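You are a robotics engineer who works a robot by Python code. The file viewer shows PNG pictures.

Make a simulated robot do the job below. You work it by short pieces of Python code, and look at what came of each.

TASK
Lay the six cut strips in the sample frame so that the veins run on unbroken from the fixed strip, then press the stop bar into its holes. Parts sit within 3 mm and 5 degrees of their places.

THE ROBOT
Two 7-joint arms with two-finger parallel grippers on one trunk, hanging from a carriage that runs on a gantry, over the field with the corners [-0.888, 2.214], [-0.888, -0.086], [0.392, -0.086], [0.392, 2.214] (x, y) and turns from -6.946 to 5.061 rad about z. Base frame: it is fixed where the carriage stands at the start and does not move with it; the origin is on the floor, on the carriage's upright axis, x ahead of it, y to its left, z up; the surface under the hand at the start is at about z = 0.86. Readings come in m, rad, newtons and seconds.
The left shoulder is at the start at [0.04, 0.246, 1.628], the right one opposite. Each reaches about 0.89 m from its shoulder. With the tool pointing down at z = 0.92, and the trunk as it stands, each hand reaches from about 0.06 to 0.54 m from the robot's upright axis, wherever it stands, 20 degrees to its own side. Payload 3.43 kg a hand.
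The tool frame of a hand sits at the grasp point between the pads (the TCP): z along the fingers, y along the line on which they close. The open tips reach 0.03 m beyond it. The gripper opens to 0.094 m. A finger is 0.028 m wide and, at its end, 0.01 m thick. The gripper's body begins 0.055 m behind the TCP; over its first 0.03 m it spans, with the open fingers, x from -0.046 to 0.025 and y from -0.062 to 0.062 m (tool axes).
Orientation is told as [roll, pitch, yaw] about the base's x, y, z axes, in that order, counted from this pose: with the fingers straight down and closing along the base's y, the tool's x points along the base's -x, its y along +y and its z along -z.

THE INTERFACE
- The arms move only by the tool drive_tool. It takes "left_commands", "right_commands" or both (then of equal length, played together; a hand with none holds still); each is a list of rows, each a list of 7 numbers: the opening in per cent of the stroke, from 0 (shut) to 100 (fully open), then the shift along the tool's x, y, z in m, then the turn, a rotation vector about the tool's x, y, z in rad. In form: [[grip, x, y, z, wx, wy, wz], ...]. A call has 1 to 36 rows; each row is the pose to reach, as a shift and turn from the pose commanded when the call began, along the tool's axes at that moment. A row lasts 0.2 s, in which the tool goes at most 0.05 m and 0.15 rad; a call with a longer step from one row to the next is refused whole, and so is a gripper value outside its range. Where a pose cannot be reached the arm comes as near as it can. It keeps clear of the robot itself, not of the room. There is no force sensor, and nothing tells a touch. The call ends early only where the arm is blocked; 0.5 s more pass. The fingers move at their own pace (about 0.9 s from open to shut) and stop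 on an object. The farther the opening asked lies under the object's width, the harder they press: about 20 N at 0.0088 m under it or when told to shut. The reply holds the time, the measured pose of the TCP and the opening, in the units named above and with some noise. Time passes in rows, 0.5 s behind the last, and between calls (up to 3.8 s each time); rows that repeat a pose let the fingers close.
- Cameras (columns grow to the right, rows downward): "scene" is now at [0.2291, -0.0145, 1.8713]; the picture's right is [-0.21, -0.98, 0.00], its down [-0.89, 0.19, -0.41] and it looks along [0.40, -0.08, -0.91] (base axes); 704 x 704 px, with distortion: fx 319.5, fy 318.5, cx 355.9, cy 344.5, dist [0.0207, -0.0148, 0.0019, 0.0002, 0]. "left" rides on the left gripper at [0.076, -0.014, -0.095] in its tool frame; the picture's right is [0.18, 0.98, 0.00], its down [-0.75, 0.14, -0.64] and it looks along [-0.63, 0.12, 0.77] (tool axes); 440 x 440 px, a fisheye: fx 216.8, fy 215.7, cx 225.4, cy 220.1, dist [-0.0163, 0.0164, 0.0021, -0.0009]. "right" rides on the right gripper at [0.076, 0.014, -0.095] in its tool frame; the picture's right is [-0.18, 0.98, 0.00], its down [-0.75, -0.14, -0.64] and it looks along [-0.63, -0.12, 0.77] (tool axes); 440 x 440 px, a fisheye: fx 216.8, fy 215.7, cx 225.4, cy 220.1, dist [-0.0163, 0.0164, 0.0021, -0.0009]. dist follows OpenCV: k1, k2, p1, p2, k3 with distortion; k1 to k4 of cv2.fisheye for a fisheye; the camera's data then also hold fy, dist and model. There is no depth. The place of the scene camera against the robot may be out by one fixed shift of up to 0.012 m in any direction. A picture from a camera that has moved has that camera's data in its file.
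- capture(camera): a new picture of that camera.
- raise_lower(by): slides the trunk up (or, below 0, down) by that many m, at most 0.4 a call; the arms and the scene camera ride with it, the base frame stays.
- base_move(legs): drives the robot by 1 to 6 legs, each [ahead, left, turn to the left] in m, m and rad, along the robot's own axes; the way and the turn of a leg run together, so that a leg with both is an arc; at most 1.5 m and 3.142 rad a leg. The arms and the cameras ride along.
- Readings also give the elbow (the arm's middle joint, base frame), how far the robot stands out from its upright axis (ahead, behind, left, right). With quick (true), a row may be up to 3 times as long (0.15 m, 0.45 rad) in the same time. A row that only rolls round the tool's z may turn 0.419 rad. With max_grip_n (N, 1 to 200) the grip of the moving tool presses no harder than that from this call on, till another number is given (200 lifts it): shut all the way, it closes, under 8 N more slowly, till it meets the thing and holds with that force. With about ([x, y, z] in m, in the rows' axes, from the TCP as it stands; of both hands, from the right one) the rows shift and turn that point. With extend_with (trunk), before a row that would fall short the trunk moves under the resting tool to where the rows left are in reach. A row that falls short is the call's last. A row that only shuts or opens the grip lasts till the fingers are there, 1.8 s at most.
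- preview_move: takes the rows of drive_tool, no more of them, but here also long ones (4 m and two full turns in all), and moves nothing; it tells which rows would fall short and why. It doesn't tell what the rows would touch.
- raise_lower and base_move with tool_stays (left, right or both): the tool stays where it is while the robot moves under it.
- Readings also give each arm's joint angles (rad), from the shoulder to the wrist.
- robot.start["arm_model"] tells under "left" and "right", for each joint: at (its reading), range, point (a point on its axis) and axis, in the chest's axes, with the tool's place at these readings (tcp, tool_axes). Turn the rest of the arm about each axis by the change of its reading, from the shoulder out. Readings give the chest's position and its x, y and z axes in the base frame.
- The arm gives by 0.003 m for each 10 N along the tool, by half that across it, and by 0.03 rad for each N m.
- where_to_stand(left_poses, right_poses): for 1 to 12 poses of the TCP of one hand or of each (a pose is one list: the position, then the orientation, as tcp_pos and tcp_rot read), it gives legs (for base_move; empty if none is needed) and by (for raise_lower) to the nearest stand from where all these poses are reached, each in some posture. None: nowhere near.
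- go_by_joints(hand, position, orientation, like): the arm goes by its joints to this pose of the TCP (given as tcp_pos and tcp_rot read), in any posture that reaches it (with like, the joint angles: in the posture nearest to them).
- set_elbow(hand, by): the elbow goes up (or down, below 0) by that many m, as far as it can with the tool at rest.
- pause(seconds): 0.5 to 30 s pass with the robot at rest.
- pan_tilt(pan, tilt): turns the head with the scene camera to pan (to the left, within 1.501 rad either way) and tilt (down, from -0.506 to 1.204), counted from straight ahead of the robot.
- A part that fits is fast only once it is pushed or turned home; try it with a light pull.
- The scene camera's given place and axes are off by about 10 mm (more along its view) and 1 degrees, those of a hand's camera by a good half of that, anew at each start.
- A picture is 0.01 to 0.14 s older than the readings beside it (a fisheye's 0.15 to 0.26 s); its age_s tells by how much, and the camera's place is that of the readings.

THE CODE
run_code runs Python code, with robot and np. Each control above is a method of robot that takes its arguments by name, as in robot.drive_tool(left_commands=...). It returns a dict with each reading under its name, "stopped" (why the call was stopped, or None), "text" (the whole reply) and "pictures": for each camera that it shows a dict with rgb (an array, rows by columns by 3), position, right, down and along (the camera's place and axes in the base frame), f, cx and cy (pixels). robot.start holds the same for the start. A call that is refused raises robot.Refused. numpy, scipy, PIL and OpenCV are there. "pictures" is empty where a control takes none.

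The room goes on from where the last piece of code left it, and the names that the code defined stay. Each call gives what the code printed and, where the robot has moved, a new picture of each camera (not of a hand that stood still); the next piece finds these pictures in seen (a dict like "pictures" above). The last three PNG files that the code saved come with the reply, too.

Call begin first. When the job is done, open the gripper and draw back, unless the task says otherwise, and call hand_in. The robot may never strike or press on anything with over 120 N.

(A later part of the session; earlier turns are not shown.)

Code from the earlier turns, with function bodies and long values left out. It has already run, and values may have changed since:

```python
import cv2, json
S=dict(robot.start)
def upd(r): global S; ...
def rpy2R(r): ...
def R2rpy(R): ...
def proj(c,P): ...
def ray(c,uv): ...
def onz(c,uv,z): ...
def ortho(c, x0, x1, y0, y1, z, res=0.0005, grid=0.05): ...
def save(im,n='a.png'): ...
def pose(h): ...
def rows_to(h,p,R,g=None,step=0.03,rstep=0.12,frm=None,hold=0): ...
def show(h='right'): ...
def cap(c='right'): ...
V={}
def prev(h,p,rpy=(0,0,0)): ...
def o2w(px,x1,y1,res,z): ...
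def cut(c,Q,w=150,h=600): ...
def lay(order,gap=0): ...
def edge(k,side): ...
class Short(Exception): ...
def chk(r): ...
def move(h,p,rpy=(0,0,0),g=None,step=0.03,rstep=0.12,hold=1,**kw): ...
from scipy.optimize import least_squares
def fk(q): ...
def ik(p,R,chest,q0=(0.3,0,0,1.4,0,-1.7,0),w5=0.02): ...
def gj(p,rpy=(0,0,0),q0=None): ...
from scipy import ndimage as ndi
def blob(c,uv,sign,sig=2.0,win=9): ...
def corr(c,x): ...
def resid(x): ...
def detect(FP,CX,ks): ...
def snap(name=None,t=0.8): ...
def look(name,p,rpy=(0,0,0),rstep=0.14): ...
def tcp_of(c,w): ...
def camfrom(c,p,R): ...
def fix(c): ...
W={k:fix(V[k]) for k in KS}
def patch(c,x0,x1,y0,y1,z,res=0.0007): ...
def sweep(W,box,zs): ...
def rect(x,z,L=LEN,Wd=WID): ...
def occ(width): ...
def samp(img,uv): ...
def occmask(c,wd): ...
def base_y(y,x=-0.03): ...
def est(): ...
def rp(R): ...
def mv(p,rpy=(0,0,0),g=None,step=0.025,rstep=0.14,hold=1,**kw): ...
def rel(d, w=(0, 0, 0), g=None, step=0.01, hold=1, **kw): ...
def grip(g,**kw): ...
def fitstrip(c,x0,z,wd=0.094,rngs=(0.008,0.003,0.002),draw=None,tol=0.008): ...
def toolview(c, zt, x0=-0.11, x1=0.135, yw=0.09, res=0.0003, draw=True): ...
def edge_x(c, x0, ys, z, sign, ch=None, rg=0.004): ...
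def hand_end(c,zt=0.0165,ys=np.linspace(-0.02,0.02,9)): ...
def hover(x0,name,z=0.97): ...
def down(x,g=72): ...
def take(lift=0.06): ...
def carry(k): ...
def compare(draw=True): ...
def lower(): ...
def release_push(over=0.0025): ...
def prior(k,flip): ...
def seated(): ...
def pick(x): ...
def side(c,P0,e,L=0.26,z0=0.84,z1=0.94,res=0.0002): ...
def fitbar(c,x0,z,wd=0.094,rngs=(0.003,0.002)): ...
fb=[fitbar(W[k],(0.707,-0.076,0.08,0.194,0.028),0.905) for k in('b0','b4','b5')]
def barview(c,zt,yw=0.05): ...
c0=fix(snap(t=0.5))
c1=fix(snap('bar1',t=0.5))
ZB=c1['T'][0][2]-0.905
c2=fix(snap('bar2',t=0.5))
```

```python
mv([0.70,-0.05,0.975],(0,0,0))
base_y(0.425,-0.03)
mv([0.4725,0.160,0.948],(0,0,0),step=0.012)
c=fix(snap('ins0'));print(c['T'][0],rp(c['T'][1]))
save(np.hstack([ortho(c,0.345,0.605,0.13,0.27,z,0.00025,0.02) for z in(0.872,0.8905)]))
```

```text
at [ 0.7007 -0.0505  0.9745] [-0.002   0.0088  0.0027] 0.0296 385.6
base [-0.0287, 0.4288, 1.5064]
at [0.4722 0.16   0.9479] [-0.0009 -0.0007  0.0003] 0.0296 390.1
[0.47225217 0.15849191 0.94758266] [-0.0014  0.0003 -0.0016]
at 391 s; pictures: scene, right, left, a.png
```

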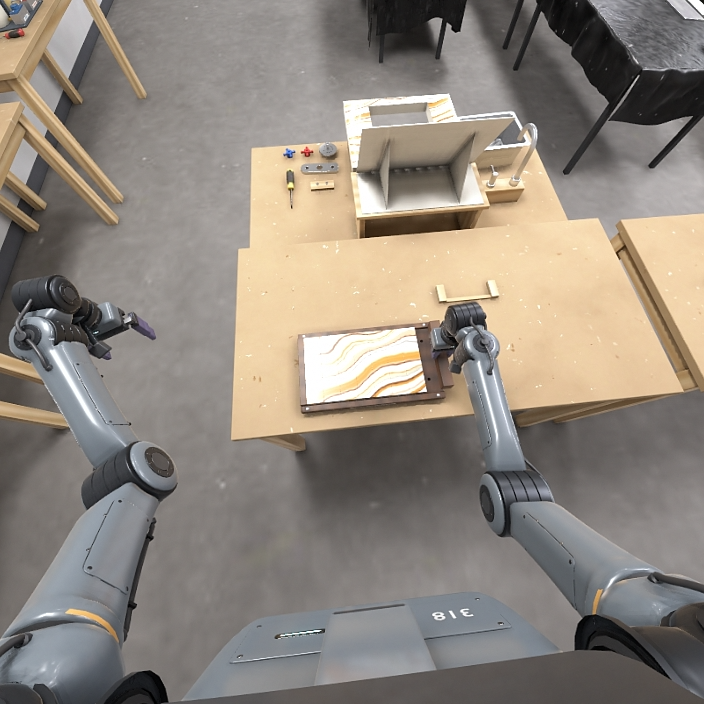

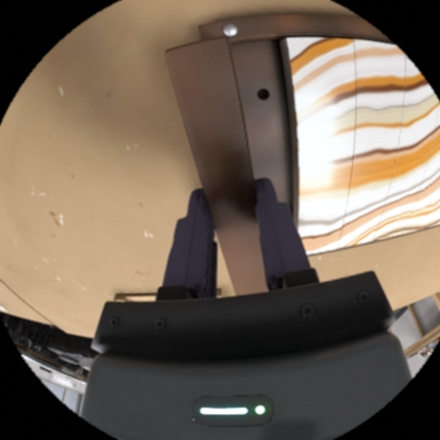

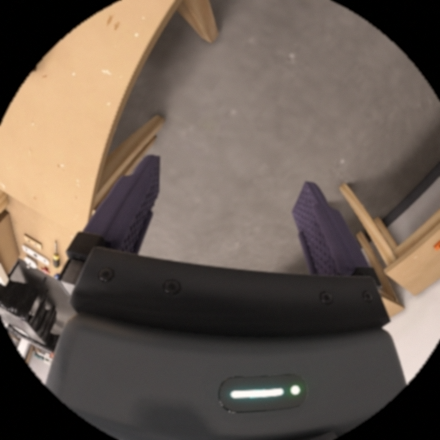

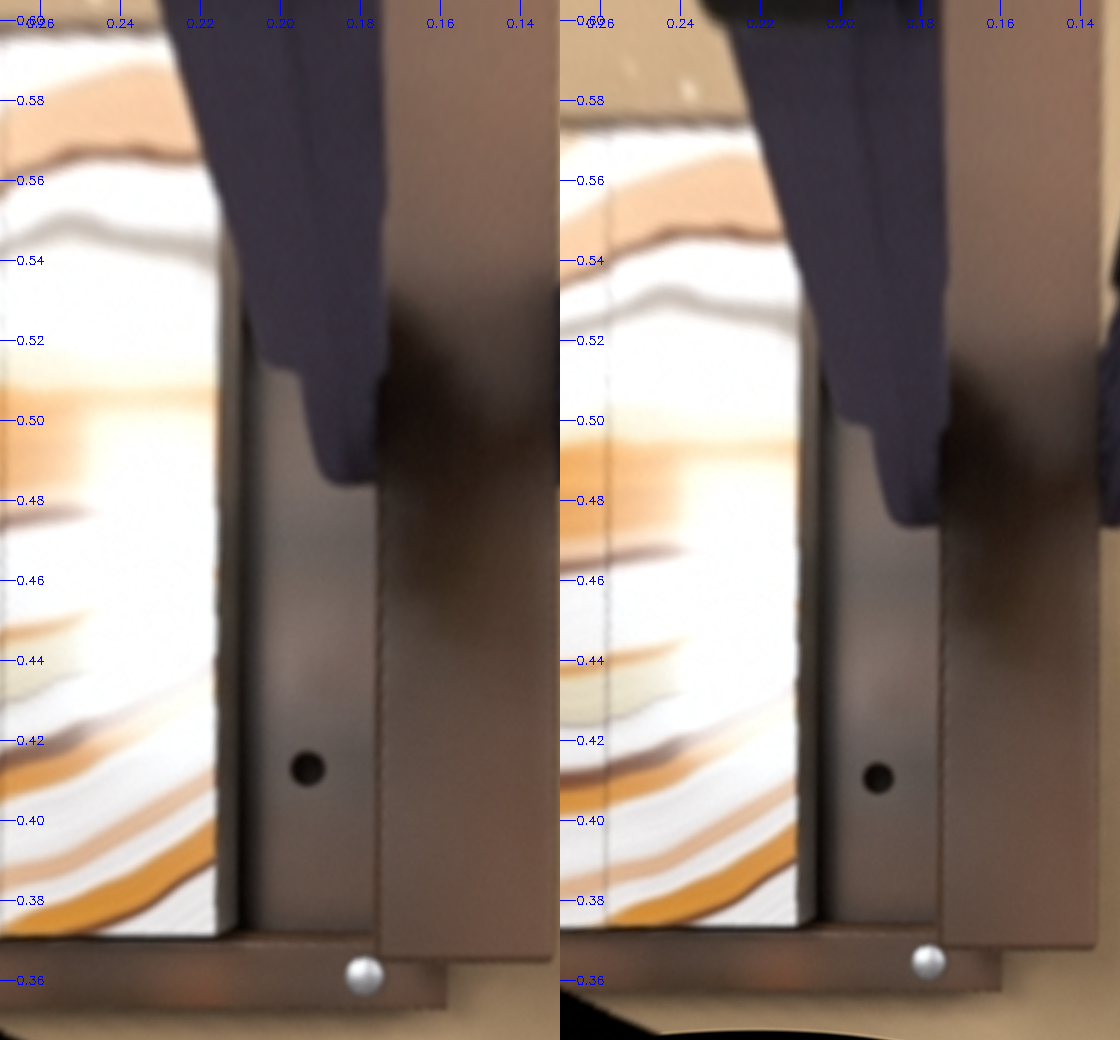

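```python
def cen(c,P,sg,z):
    uv=proj(c,[*P,z]);b=blob(c,uv,sg,sig=3.0,win=7);return onz(c,b[0],z)[0]
def edge_y(c,y0,xs,z,sign,rg=0.003):
    g=c['rgb'].astype(float).mean(2);ys=np.arange(y0-rg,y0+rg,0.0001);out=[]
    for x in xs:
        uv=proj(c,np.stack([np.full_like(ys,x),ys,np.full_like(ys,z)],1))
        d=sign*ndi.gaussian_filter1d(samp(g,uv),3,order=1,mode='nearest');out.append(ys[d.argmax()])
    return np.round(out,4)
c=fix(V['ins0']);h=cen(c,(.4128,.1932),-1,.872);s1=cen(c,(.3637,.1786),1,.882)
ey=edge_y(c,.2105,[.376,.40,.42,.44,.46,.52],.8905,1)
print(h,s1,ey);REF=(h,s1,ey)
def where():
    c=fix(snap(t=0.6));p,R=c['T'];s=cen(c,(.3637,.1786),1,.882);e=edge_y(c,.2105,[.376,.40,.42,.44,.46],.8905,1)
    d=s-REF[1]
    pegs=[p+R@[x-0.0003,0.0003,ZB+0.041] for x in(0.06,-0.06)]
    print('tcp',p.round(4),rp(R),'screw shift',d.round(4),'edge',e)
    print('pegs',np.round(pegs,4),'holes',np.round([REF[0]+d,REF[0]+d+[0.12,-0.0002,0]],4))
    save(ortho(c,0.345,0.605,0.13,0.27,0.8905,0.00025,0.02));return c
mv([0.4725,0.1925,0.945],(0,0,-0.001),step=0.01)
c=where()
```

```text
[0.41310443 0.19331365 0.872     ] [0.36434456 0.1790354  0.882     ] [0.211  0.2109 0.2108 0.2107 0.2105 0.2104]
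at [0.4719 0.1947 0.9455] [-0.0018 -0.     -0.0013] 0.0296 392.1
tcp [0.4718 0.1944 0.9454] [-0.0016  0.0001 -0.0001] screw shift [-0.0009 -0.0013  0.    ] edge [0.2116 0.2116 0.2113 0.2113 0.2112]
pegs [[0.4121 0.1946 0.8859]
 [0.5321 0.1946 0.8859]] holes [[0.4122 0.1921 0.872 ]
 [0.5322 0.1919 0.872 ]]
at 393 s; pictures: scene, right, a.png
```

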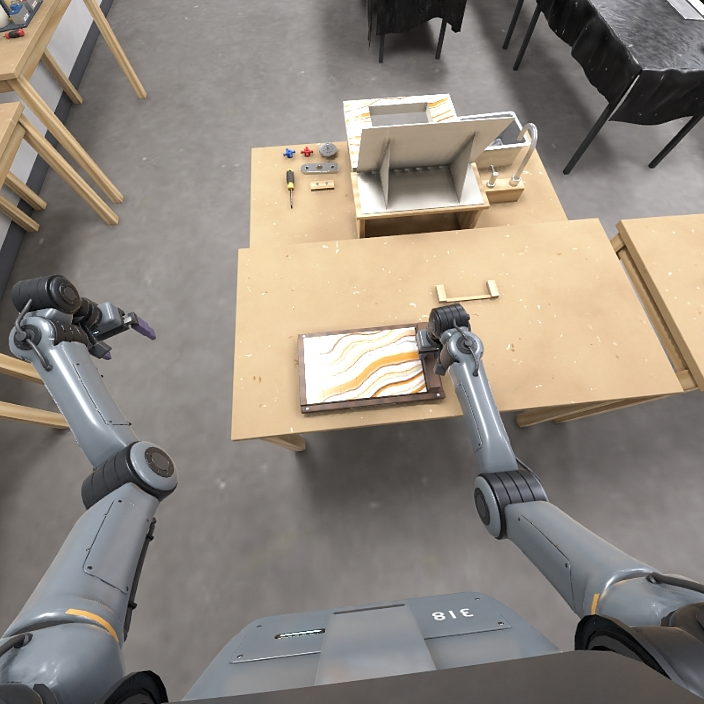

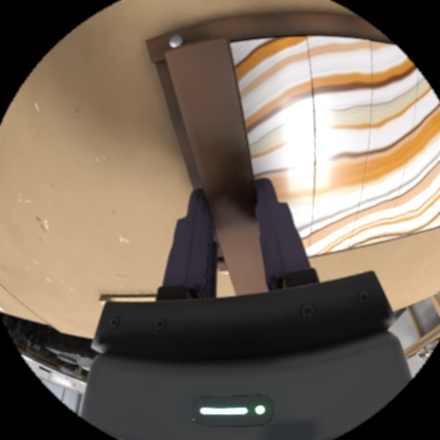

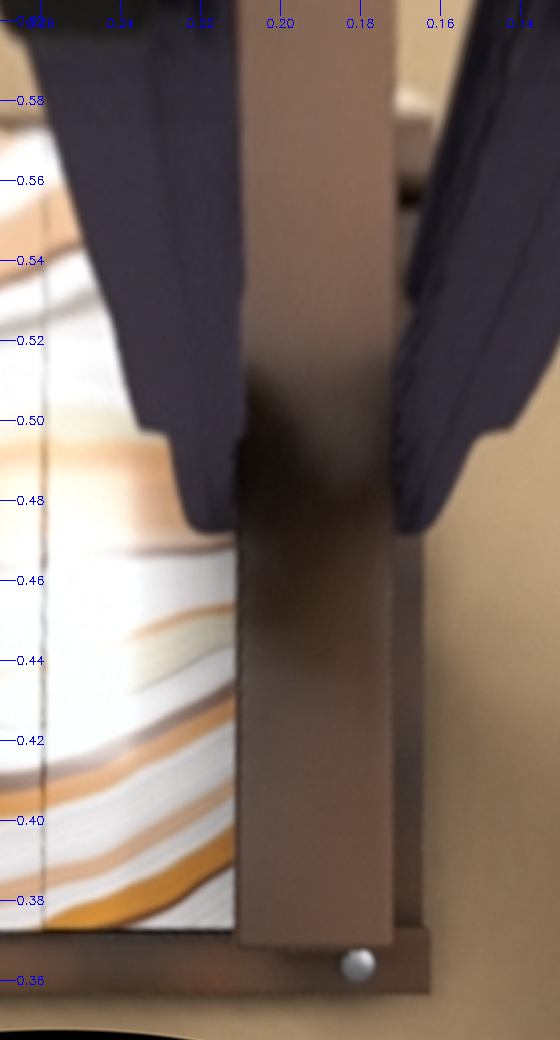

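```python
def marks(c):
    g=c['rgb'].astype(float).mean(2);ys=np.arange(.254,.263,0.0001);out=[]
    for x in (.382,.386,.39,.394,.415,.42,.43):
        uv=proj(c,np.stack([np.full_like(ys,x),ys,np.full_like(ys,.8905)],1))
        out.append(ys[ndi.gaussian_filter1d(samp(g,uv),3,order=2,mode='nearest').argmax()])
    return np.array([np.median(edge_x(c,0.3725,[.214,.217,.22,.223,.262,.266,.27],0.8905,1,rg=0.003)),np.median(out),0])
M0=marks(fix(V['ins0']));print(M0)
def where():
    c=fix(snap(t=0.6));p,R=c['T'];d=marks(c)-M0
    pegs=np.array([p+R@[x-0.0003,0.0003,ZB+0.041] for x in(0.06,-0.06)]);hs=np.array([REF[0]+d,REF[0]+d+[0.12,-0.0002,0]])
    print('tcp',p.round(4),rp(R),'shift',d.round(4),'holes - pegs',(hs-pegs).round(4).tolist())
    save(np.hstack([ortho(c,0.345,0.605,0.13,0.28,0.8905,0.00025,0.02),barview(c,ZB,0.04)[:1].repeat(0,0) if 0 else cv2.resize(barview(c,ZB,0.04),(340,1040))]));return (hs-pegs).mean(0)
d=where()
rel((d[0],d[1],-0.005),step=0.003)
d=where()
assert np.hypot(d[0],d[1])<0.002
rel((d[0],d[1],d[2]+0.002),step=0.003)
d=where()
```

```text
[0.3736 0.2586 0.    ]
tcp [0.4719 0.1944 0.9454] [-0.0016  0.0001 -0.0001] shift [-0.0007  0.0007  0.    ] holes - pegs [[0.0003, -0.0006, -0.0139], [0.0003, -0.0008, -0.0139]]
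at [0.4733 0.1935 0.9404] [-0.0008 -0.0005 -0.0005] 0.0296 394.1
tcp [0.4731 0.1935 0.9404] [-0.0008 -0.0004 -0.0005] shift [0.0003 0.0009 0.    ] holes - pegs [[0.0, 0.0004, -0.0088], [0.0, 0.0003, -0.0088]]
at [0.4726 0.1935 0.9344] [-0.0017 -0.0007  0.0002] 0.0296 395.6
tcp [0.4724 0.1935 0.9345] [-0.0017 -0.0008  0.0002] shift [-0.0002  0.0005  0.    ] holes - pegs [[0.0001, 0.0001, -0.0029], [0.0001, -0.0001, -0.003]]
at 396 s; pictures: scene, right, a.png
```

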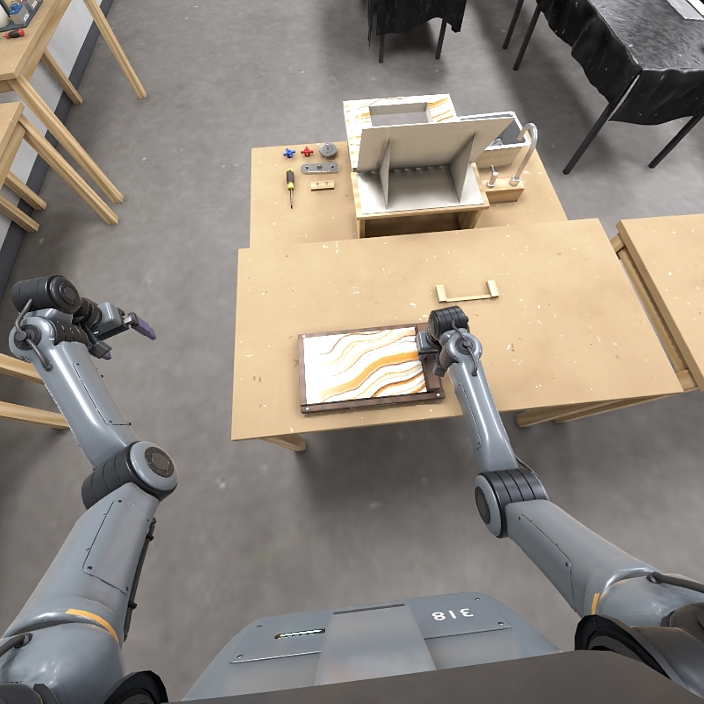

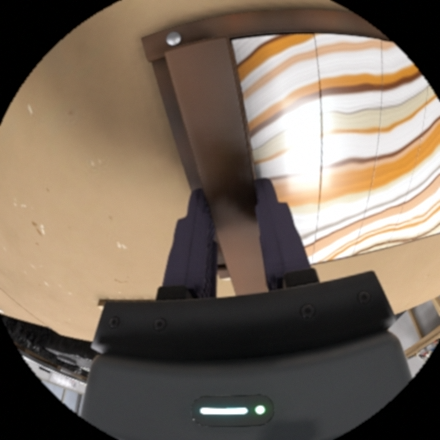

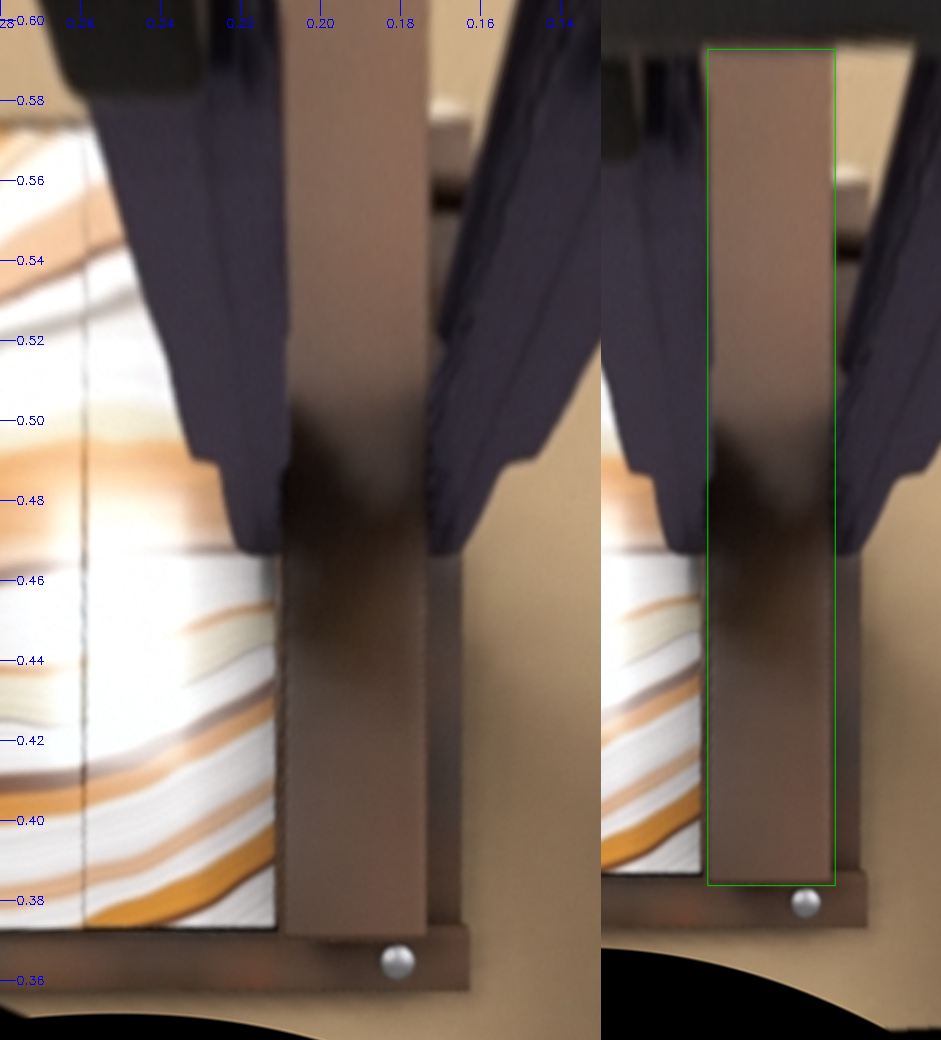

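```python
rel((0,0,-0.006),step=0.002);d=where()
rel((0,0,-0.003),step=0.0015);d=where()
```

```text
at [0.4727 0.1932 0.9296] [-0.001  -0.0007 -0.0014] 0.0296 397.4
tcp [0.4727 0.1932 0.9295] [-0.001  -0.0007 -0.0013] shift [-0.0002  0.0006  0.    ] holes - pegs [[-0.0001, 0.0004, 0.002], [-0.0001, 0.0003, 0.002]]
at [0.4726 0.1929 0.9271] [-0.0015  0.0004 -0.0006] 0.0296 398.9
tcp [0.4726 0.193  0.9271] [-0.0015  0.0004 -0.0006] shift [-0.0003  0.0004  0.    ] holes - pegs [[-0.0001, 0.0005, 0.0045], [-0.0001, 0.0004, 0.0045]]
at 400 s; pictures: scene, right, a.png
```

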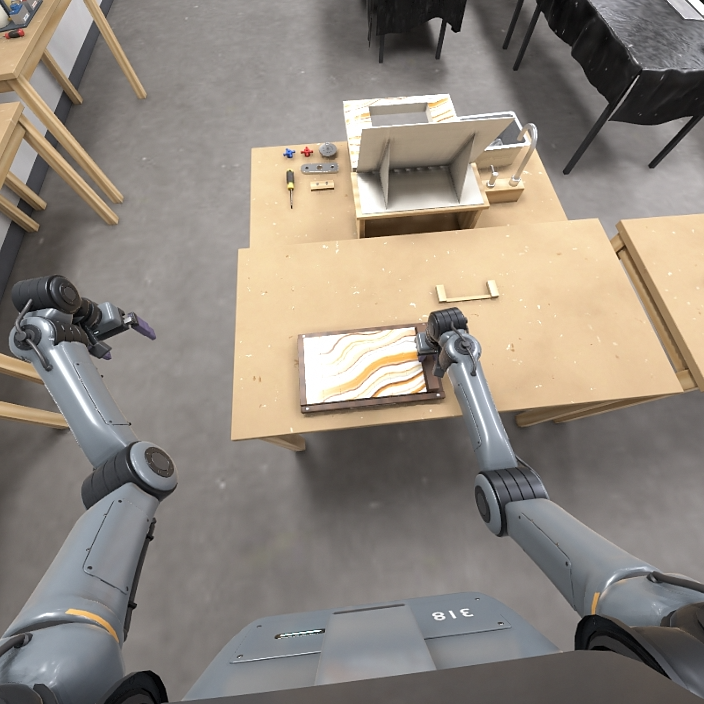

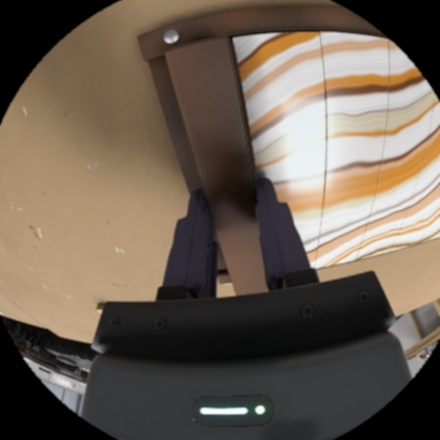

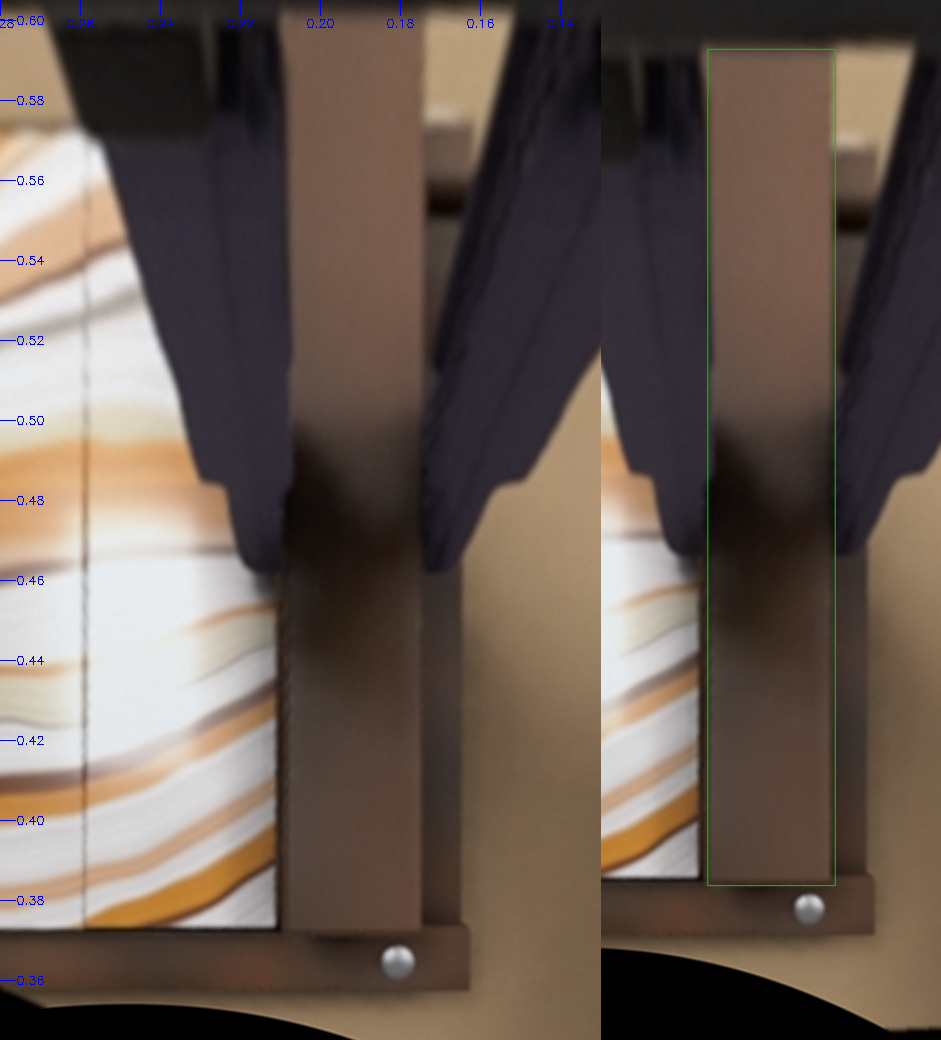

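```python
rel((0,0,-0.003),step=0.0015);d=where()
rel((0,0,-0.003),step=0.0015);d=where()
```

```text
at [0.4723 0.1933 0.9254] [ 0.0003  0.0019 -0.0022] 0.0296 400.4
tcp [0.4723 0.193  0.9254] [-0.0014  0.0019 -0.0017] shift [-0.0006  0.0003  0.    ] holes - pegs [[-0.0, 0.0003, 0.006], [-0.0, 0.0003, 0.0063]]
at [0.4728 0.1929 0.9224] [-0.0018  0.003  -0.0014] 0.0296 402.0
tcp [0.4729 0.1929 0.9223] [-0.001  0.003 -0.001] shift [-0.0002  0.0002  0.    ] holes - pegs [[-0.0001, 0.0003, 0.009], [-0.0001, 0.0003, 0.0094]]
at 403 s; pictures: scene, right, a.png
```

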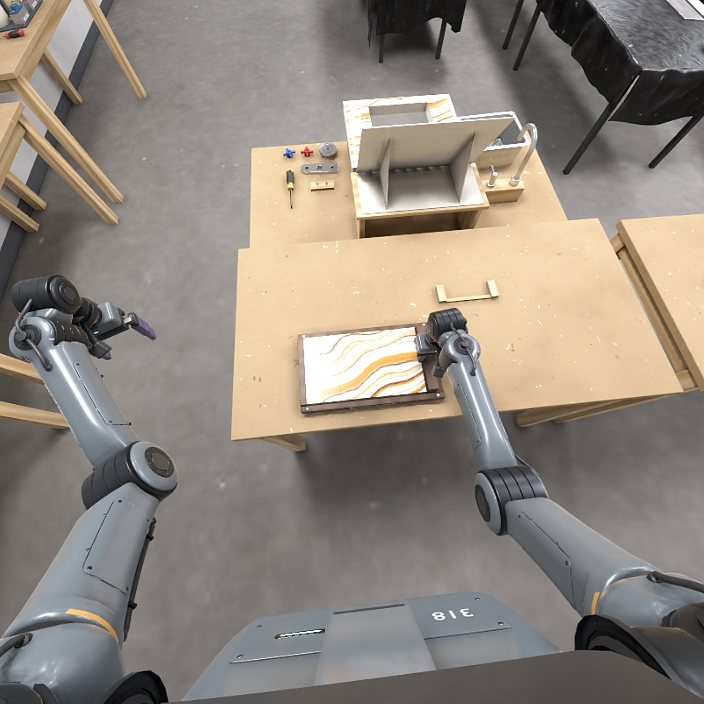

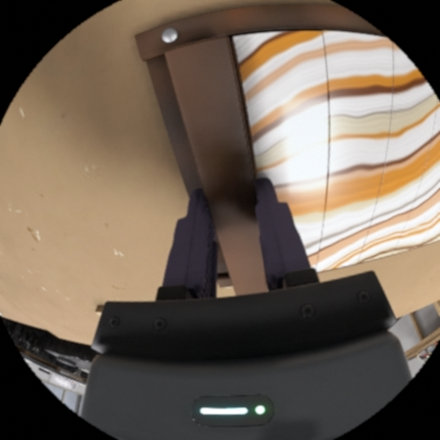

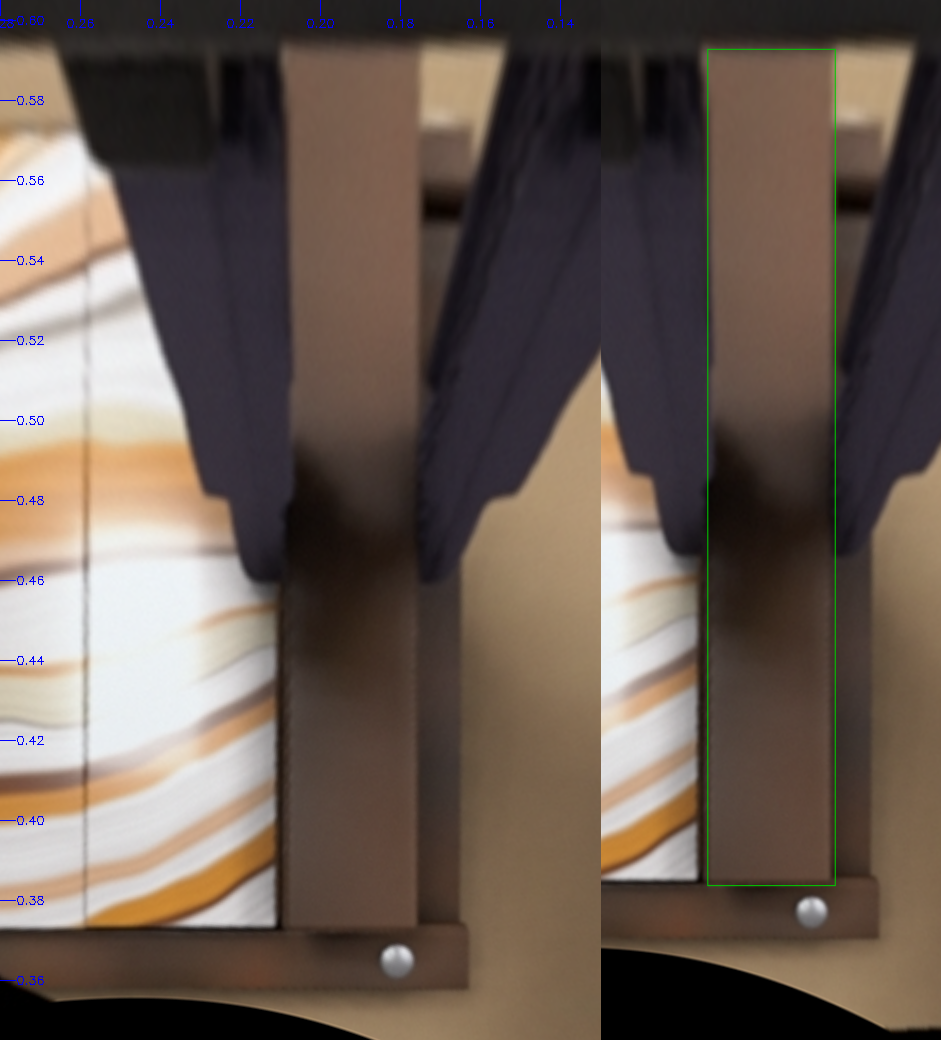

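```python
rel((0,0,0.003),step=0.003,hold=0)
grip(50)
rel((0,0,0.03),step=0.015,hold=0)
grip(0)
def press(x,depth=0.922):
    mv([x,0.193,0.942],(0,0,0),step=0.015)
    p,R=est();z=p[2];out=[]
    for zt in (0.934,0.928,depth):
        rel((0,0,zt-z),step=0.002);z=zt;out.append((zt,round(est()[0][2],4)))
    rel((0,0,0.946-z),step=0.008,hold=0);print('press',x,out)
press(0.4725)
```

```text
at [0.4726 0.1929 0.9221] [-0.001   0.0033 -0.0014] 0.0296 403.1
width 0.0459
at [0.4726 0.1931 0.9516] [-0.0008  0.0033 -0.0006] 0.0465 405.0
width 0.0
at [0.4722 0.1928 0.9412] [-0.0011 -0.0038 -0.0006] 0.0 406.9
at [0.4725 0.1938 0.937 ] [-0.0011 -0.003  -0.0001] 0.0 407.9
at [0.4728 0.1932 0.9353] [-0.0002 -0.0003 -0.0011] 0.0 409.0
at [0.4725 0.1931 0.935 ] [-0.0001  0.0005 -0.0011] 0.0 410.1
at [0.4719 0.1934 0.9477] [-0.0019 -0.0047 -0.0015] 0.0 411.1
press 0.4725 [(0.934, np.float64(0.937)), (0.928, np.float64(0.9353)), (0.922, np.float64(0.935))]
at 411 s; pictures: scene, right
```

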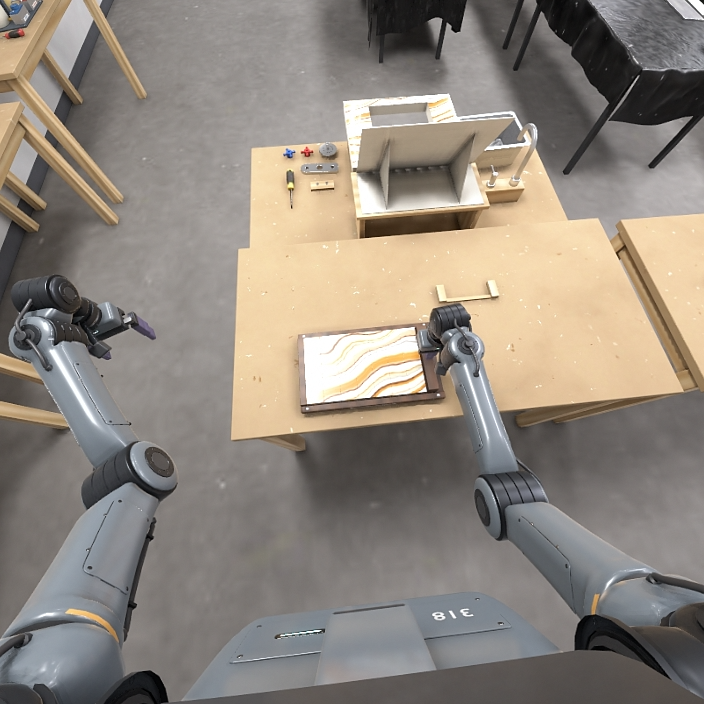

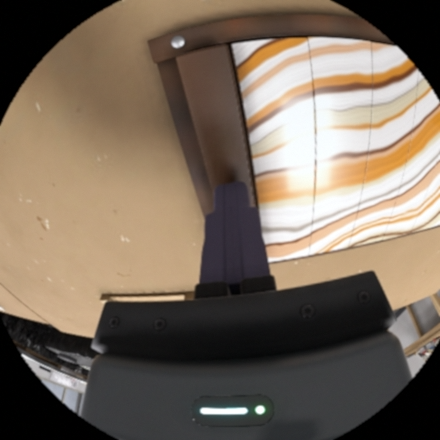

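```python
press(0.4125);press(0.5325)
mv([0.4725,0.15,0.975],(0,0,0),g=100)
mv([0.4725,0.09,0.975],(0,0,np.pi/2))
base_y(0.40,-0.02)
mv([0.4725,0.11,0.96],(0,-0.65,np.pi/2))
mv([0.4725,0.125,0.925],(0,-0.65,np.pi/2))
W['s0']=c=fix(snap('s0'));print(c['position'])
im=side(c,(0.4725,0.178),(1,0))
save(np.vstack([im,(255*(im/255.)**0.5).astype(np.uint8)]))
```

```text
at [0.4123 0.1929 0.9402] [0.008  0.002  0.0007] 0.0 412.6
at [0.4122 0.1927 0.9353] [ 0.0077  0.003  -0.0005] 0.0 413.6
at [0.4122 0.1924 0.9352] [ 0.0062  0.0027 -0.0013] 0.0 414.7
at [0.4126 0.1925 0.9355] [ 0.0066  0.0021 -0.0013] 0.0 415.8
at [0.4123 0.1927 0.9478] [ 0.0084  0.0033 -0.0002] 0.0 416.8
press 0.4125 [(0.934, np.float64(0.9353)), (0.928, np.float64(0.9352)), (0.922, np.float64(0.9355))]
at [0.5316 0.1929 0.9415] [-0.0003 -0.0028 -0.0005] 0.0 419.1
at [0.5318 0.1931 0.9351] [0.0002 0.0014 0.0003] 0.0 420.3
at [0.532  0.1939 0.9357] [0.0003 0.002  0.0003] 0.0 421.3
at [0.5314 0.1938 0.9358] [ 0.0002  0.0031 -0.0008] 0.0 422.4
at [0.5335 0.1939 0.9465] [-0.0014 -0.0041 -0.0001] 0.0 423.6
press 0.5325 [(0.934, np.float64(0.9351)), (0.928, np.float64(0.9357)), (0.922, np.float64(0.9358))]
at [0.4721 0.1501 0.9758] [-0.0063  0.0049  0.0016] 0.0939 425.1
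at [0.4724 0.0891 0.9741] [-0.0055 -0.0012  1.5735] 0.0939 428.1
base [-0.0209, 0.399, 1.5062]
at [0.4713 0.1091 0.961 ] [ 0.0052 -0.6502  1.5668] 0.0939 430.9
at [0.4717 0.1248 0.9231] [-0.0063 -0.6476  1.5727] 0.0939 432.0
[0.46010506 0.0079953  0.94414521]
at 433 s; pictures: scene, right, left, a.png
```

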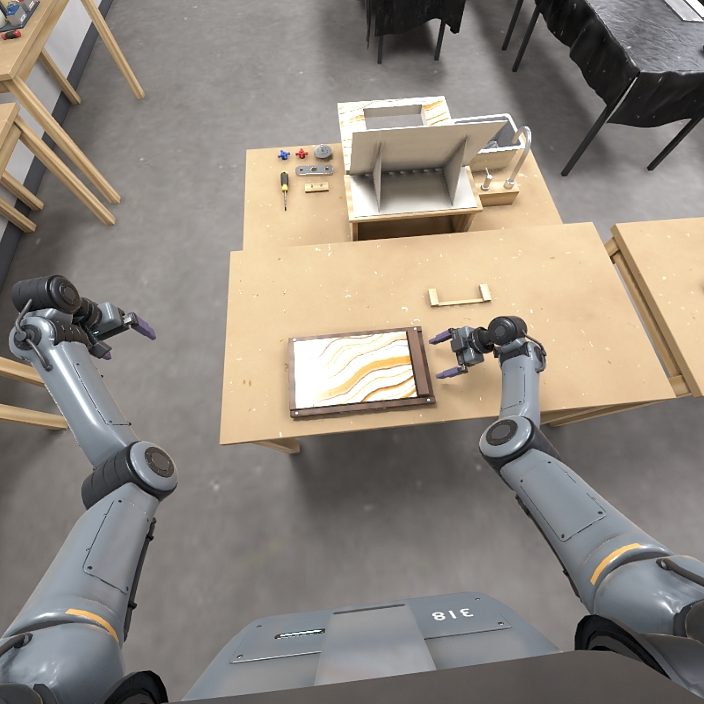

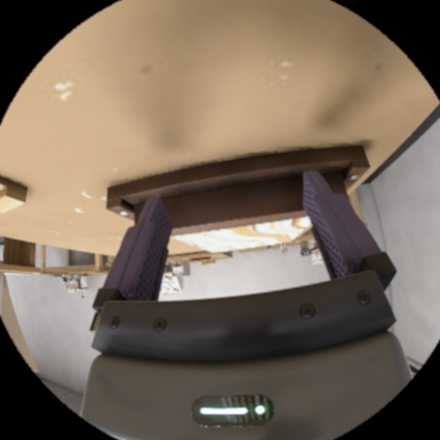

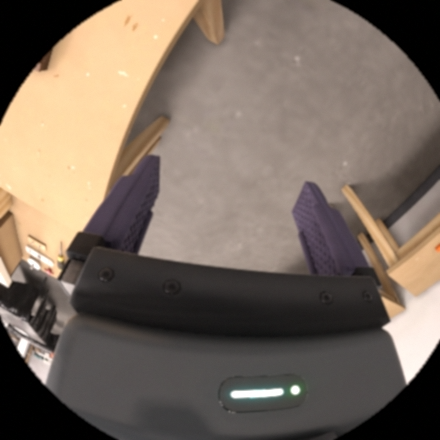

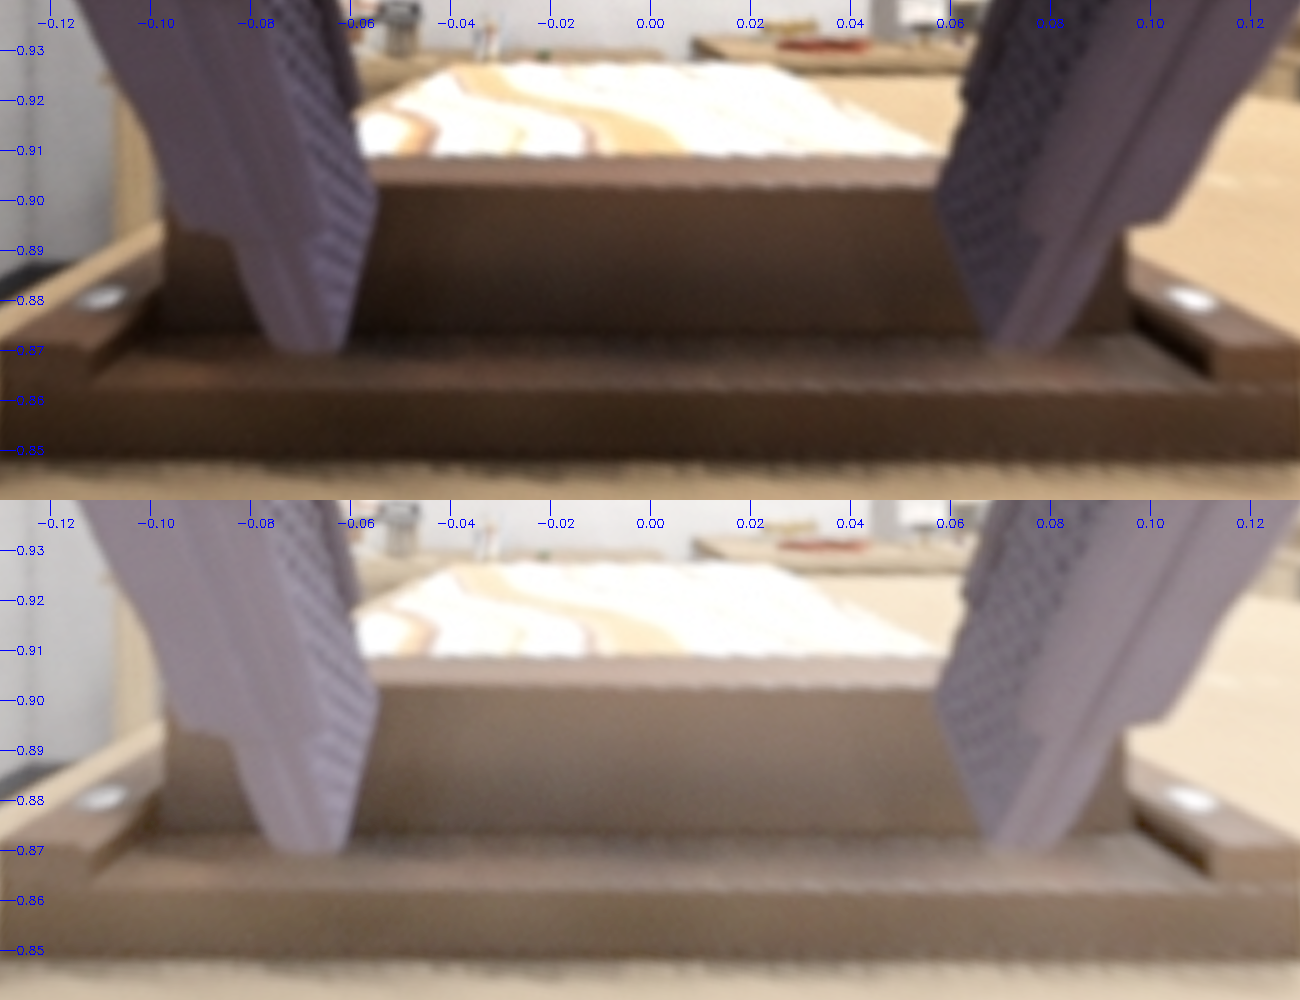

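```python
mv([0.4725,0.11,0.96],(0,-0.65,np.pi/2))
mv([0.4725,0.14,0.96],(0,0,np.pi/2),g=0)
def touch(x,y,zs):
    mv([x,y,0.955],(0,0,np.pi/2),step=0.015)
    mv([x,y,zs[0]+0.008],(0,0,np.pi/2),step=0.012)
    z=est()[0][2];out=[]
    for zt in zs:
        rel((0,0,zt-z),step=0.002);z=zt;out.append((zt,round(float(est()[0][2]),4)))
    rel((0,0,0.955-z),step=0.015,hold=0);print('touch',x,y,out)
touch(0.4725,0.154,(0.902,0.899,0.897))
touch(0.4725,0.193,(0.933,0.930,0.928))
```

```text
at [0.4738 0.1106 0.9593] [ 0.0025 -0.6546  1.5662] 0.0939 433.9
at [0.4734 0.1402 0.9606] [0.0017 0.0055 1.5735] 0.0 435.6
at [0.4715 0.1552 0.9551] [ 0.0004 -0.0043  1.5721] 0.0 436.4
at [0.472  0.1525 0.9106] [ 0.0015 -0.0036  1.5735] 0.0 438.3
at [0.4728 0.1525 0.9037] [ 0.002  -0.0038  1.5746] 0.0 439.5
at [0.4728 0.1522 0.9036] [ 0.0032 -0.0045  1.5757] 0.0 440.2
at [0.4724 0.1528 0.9037] [ 0.0038 -0.0071  1.5765] 0.0 440.9
at [0.4714 0.1547 0.9548] [-0.0051  0.0018  1.5676] 0.0 442.1
touch 0.4725 0.154 [(0.902, 0.9037), (0.899, 0.9036), (0.897, 0.9037)]
at [0.4724 0.1928 0.9557] [0.0052 0.003  1.5754] 0.0 443.3
at [0.4727 0.1915 0.9403] [-0.0038 -0.0049  1.5667] 0.0 444.2
at [0.4728 0.1917 0.9356] [-0.0017 -0.0026  1.5677] 0.0 445.3
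at [0.4728 0.1921 0.9356] [ 0.0005 -0.0019  1.5685] 0.0 446.0
at [0.4731 0.1915 0.936 ] [ 0.0003 -0.0022  1.5675] 0.0 446.7
at [0.4735 0.1914 0.9571] [-0.0037 -0.0058  1.5676] 0.0 447.6
touch 0.4725 0.193 [(0.933, 0.9356), (0.93, 0.9356), (0.928, 0.936)]
at 448 s; pictures: scene, right
```

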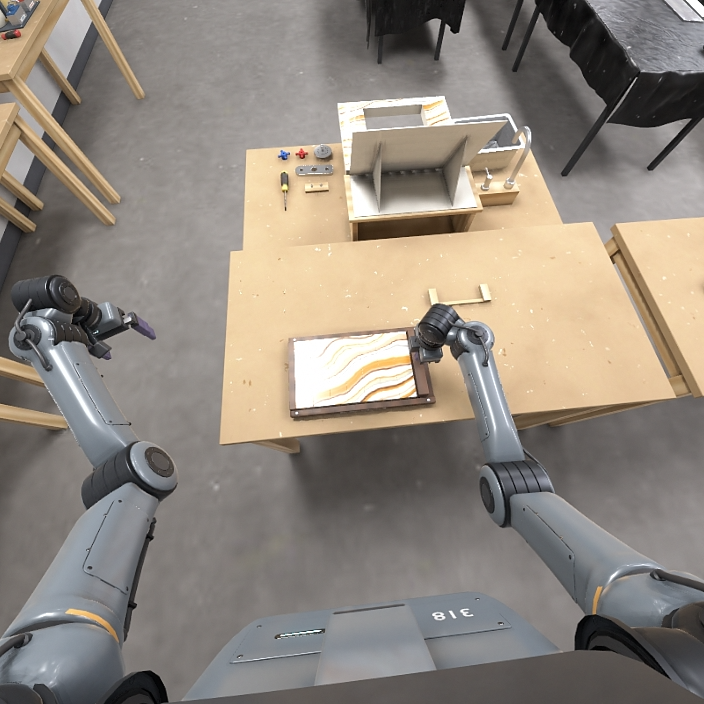

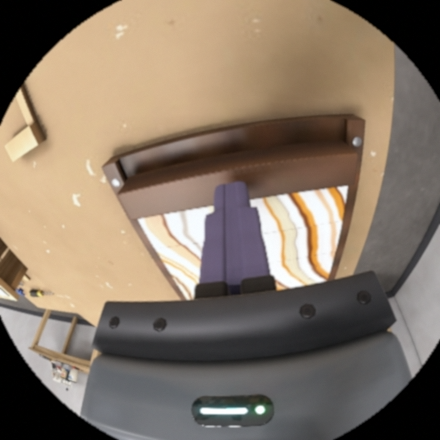

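```python
touch(0.4725,0.245,(0.921,0.918))
touch(0.4725,0.11,(0.891,0.888,0.886))
mv([0.4725,0.11,0.955],(0,-0.65,np.pi/2),g=100)
mv([0.4725,0.12,0.915],(0,-0.8,np.pi/2))
W['s1']=c=fix(snap('s1'));print(c['position'])
im=side(c,(0.4725,0.178),(1,0))
save(np.vstack([im,np.clip(255*(im/110.)**0.8,0,255).astype(np.uint8)]))
for k in('s0','s1'):
    im=side(W[k],(0.4725,0.178),(1,0),res=0.0005).astype(float)
    print(k,[(round(0.94-i*0.0005,4),im[i,200:330].mean(0).round().astype(int).tolist()) for i in range(120,165,2)])
```

```text
at [0.4725 0.2452 0.9557] [-0.0042  0.0047  1.5744] 0.0 448.7
at [0.4725 0.2451 0.9279] [0.0067 0.0027 1.5737] 0.0 449.6
at [0.4725 0.2459 0.9227] [ 0.0049 -0.      1.5712] 0.0 450.7
at [0.4726 0.246  0.9227] [ 0.0036 -0.0014  1.5695] 0.0 451.4
at [0.4702 0.2458 0.9545] [ 0.0033 -0.0003  1.57  ] 0.0 452.4
touch 0.4725 0.245 [(0.921, 0.9227), (0.918, 0.9227)]
at [0.4751 0.1082 0.9543] [ 0.0038 -0.0008  1.5699] 0.0 454.8
at [0.4706 0.1105 0.8994] [-0.0026 -0.0001  1.5698] 0.0 456.1
at [0.4709 0.1106 0.8898] [-0.0021  0.0006  1.5699] 0.0 457.5
at [0.4711 0.1108 0.8895] [-0.0015  0.0005  1.5697] 0.0 458.2
at [0.4713 0.111  0.889 ] [-0.0001  0.0001  1.5703] 0.0 458.9
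at [0.4703 0.1101 0.9545] [-0.0025  0.0002  1.5699] 0.0 460.5
touch 0.4725 0.11 [(0.891, 0.8898), (0.888, 0.8895), (0.886, 0.889)]
at [0.4731 0.1109 0.955 ] [-0.0021 -0.6514  1.5722] 0.0933 462.1
at [0.4725 0.1202 0.9142] [ 0.0027 -0.8014  1.5736] 0.0933 463.0
[0.46222627 0.00204928 0.91784438]
s0 [(0.88, [49, 36, 28]), (0.879, [48, 35, 27]), (0.878, [47, 34, 26]), (0.877, [46, 33, 25]), (0.876, [45, 32, 24]), (0.875, [42, 29, 22]), (0.874, [39, 26, 19]), (0.873, [40, 28, 21]), (0.872, [46, 34, 27]), (0.871, [50, 37, 30]), (0.87, [54, 41, 34]), (0.869, [60, 46, 38]), (0.868, [69, 53, 44]), (0.867, [78, 60, 50]), (0.866, [85, 65, 54]), (0.865, [90, 69, 58]), (0.864, [95, 74, 63]), (0.863, [94, 73, 62]), (0.862, [81, 61, 49]), (0.861, [67, 48, 35]), (0.86, [62, 43, 29]), (0.859, [61, 42, 28]), (0.858, [59, 41, 27])]
s1 [(0.88, [44, 32, 25]), (0.879, [44, 31, 25]), (0.878, [43, 31, 24]), (0.877, [42, 29, 23]), (0.876, [38, 26, 20]), (0.875, [35, 24, 17]), (0.874, [46, 34, 27]), (0.873, [61, 46, 38]), (0.872, [66, 50, 41]), (0.871, [68, 51, 41]), (0.87, [72, 53, 43]), (0.869, [78, 59, 49]), (0.868, [81, 63, 53]), (0.867, [72, 55, 45]), (0.866, [60, 44, 33]), (0.865, [56, 40, 29]), (0.864, [55, 39, 28]), (0.863, [53, 38, 28]), (0.862, [52, 37, 26]), (0.861, [50, 36, 26]), (0.86, [49, 35, 25]), (0.859, [48, 34, 25]), (0.858, [47, 33, 24])]
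at 464 s; pictures: scene, right, a.png
```

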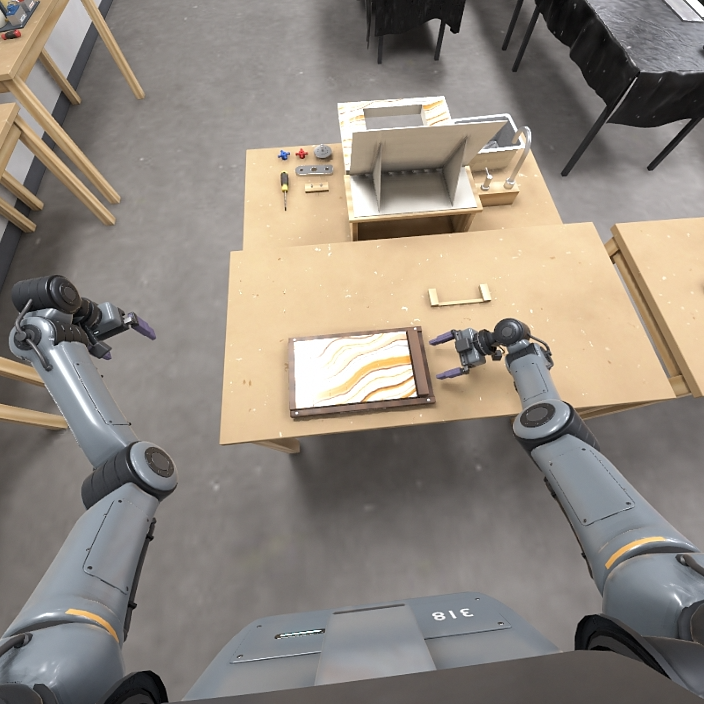

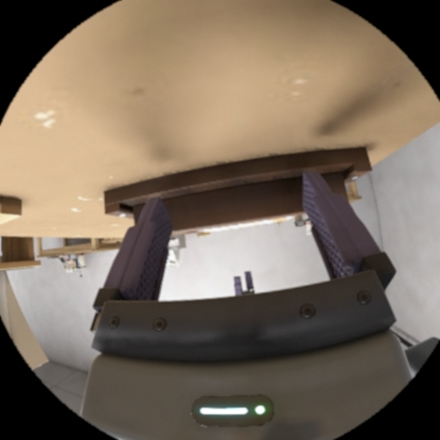

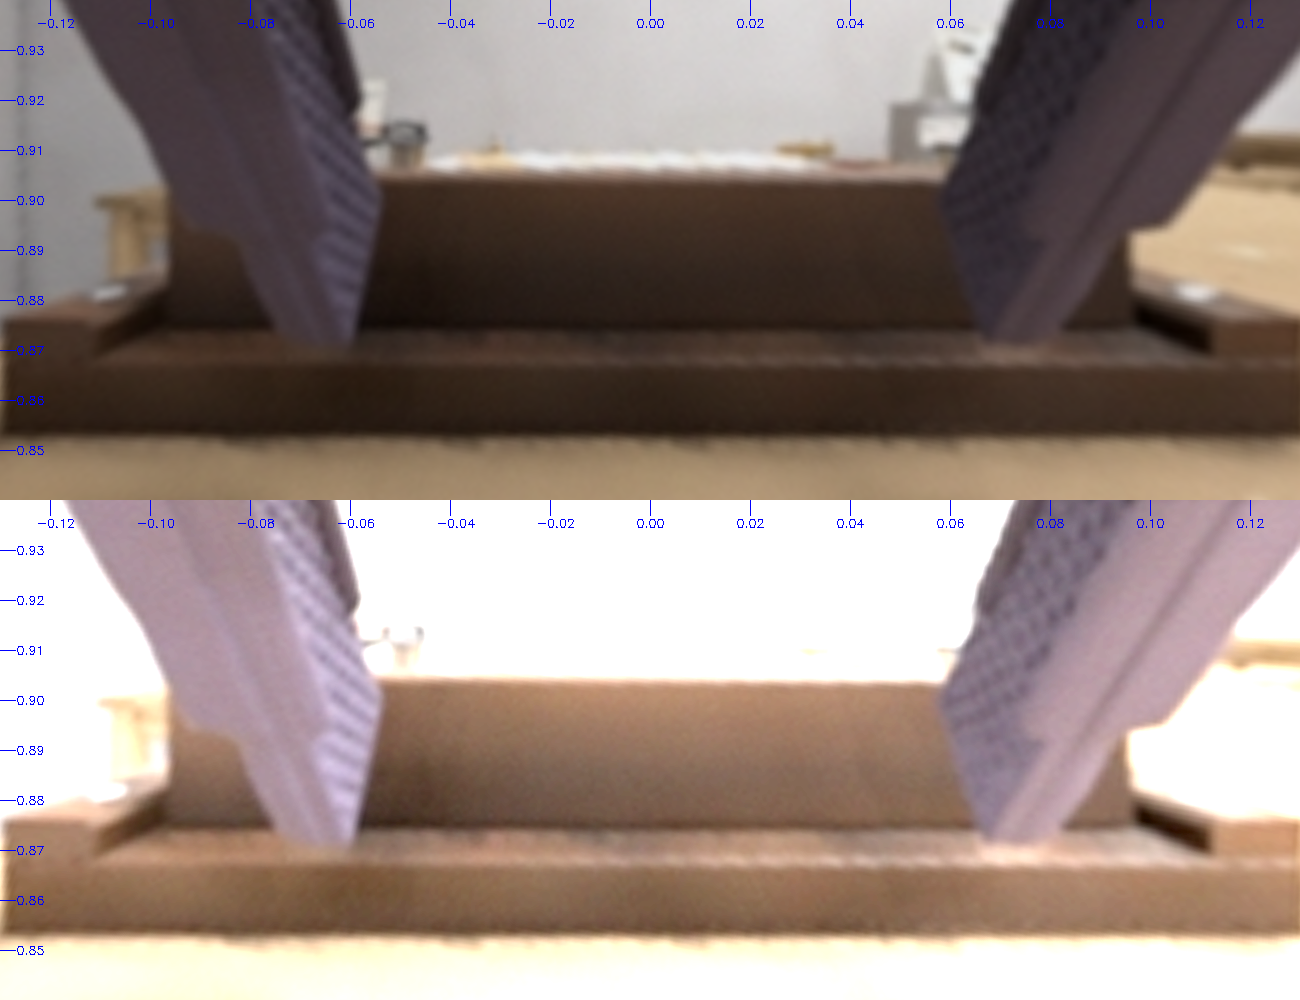

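```python
mv([0.4725,0.11,0.96],(0,-0.65,np.pi/2))
mv([0.4725,0.12,0.97],(0,0,np.pi/2),g=0)
mv([0.4725,0.193,0.96],(0,0,0))
mv([0.4725,0.193,0.942],(0,0,0),step=0.01)
z=est()[0][2];PP=[]
for zt in (0.931,0.922,0.918,0.914):
    rel((0,0,zt-z),step=0.002,hold=3);z=zt;c=fix(snap(t=0.5));PP.append(c)
    print(zt,c['T'][0].round(4),blob(c,proj(c,[.3637,.1786,.882]),1,sig=3)[0].round(2),marks(c).round(4))
rel((0,0,0.95-z),step=0.008,hold=0)
save(np.hstack([k['rgb'][:300] for k in PP]))
```

```text
at [0.4724 0.1096 0.9599] [ 0.0003 -0.6513  1.5672] 0.0933 464.8
at [0.4714 0.1201 0.9708] [0.0025 0.0002 1.5729] 0.0 466.2
at [0.4733 0.1932 0.9615] [ 0.0001  0.0001 -0.005 ] 0.0 469.1
at [0.4722 0.1929 0.9412] [ 0.001   0.0006 -0.001 ] 0.0 470.0
at [0.473  0.1929 0.9359] [-0.0014  0.0016 -0.0009] 0.0 471.9
0.931 [0.473  0.1929 0.9359] [175.79  37.98] [0.3725 0.2601 0.    ]
at [0.4729 0.1925 0.9358] [-0.      0.0024 -0.0013] 0.0 474.1
0.922 [0.4729 0.1925 0.9357] [176.    38.04] [0.3725 0.2597 0.    ]
at [0.473  0.1927 0.9355] [ 0.0016  0.0042 -0.0014] 0.0 475.9
0.918 [0.4729 0.193  0.9355] [176.17  38.07] [0.3725 0.2602 0.    ]
STOPPED stopped in row 3 (right hand): the arm was blocked; the commanded pose is now the measured one
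['stopped in row 3 (right hand): the arm was blocked; the commanded pose is now the measured one']
Traceback (most recent call last):
  File "code63", line 8, in <module>
    rel((0,0,zt-z),step=0.002,hold=3);z=zt;c=fix(snap(t=0.5));PP.append(c)
    ~~~^^^^^^^^^^^^^^^^^^^^^^^^^^^^^^
  File "code25", line 18, in rel
    r=upd(robot.drive_tool(right_commands=rows,**kw)); chk(r)
                                                       ~~~^^^
  File "code13", line 7, in chk
    if r.get('stopped') or any('out of reach' in l for l in ex): raise Short(str(ex))
                                                                 ^^^^^^^^^^^^^^^^^^^^
Short: ['stopped in row 3 (right hand): the arm was blocked; the commanded pose is now the measured one']
at 478 s; pictures: scene, right
```

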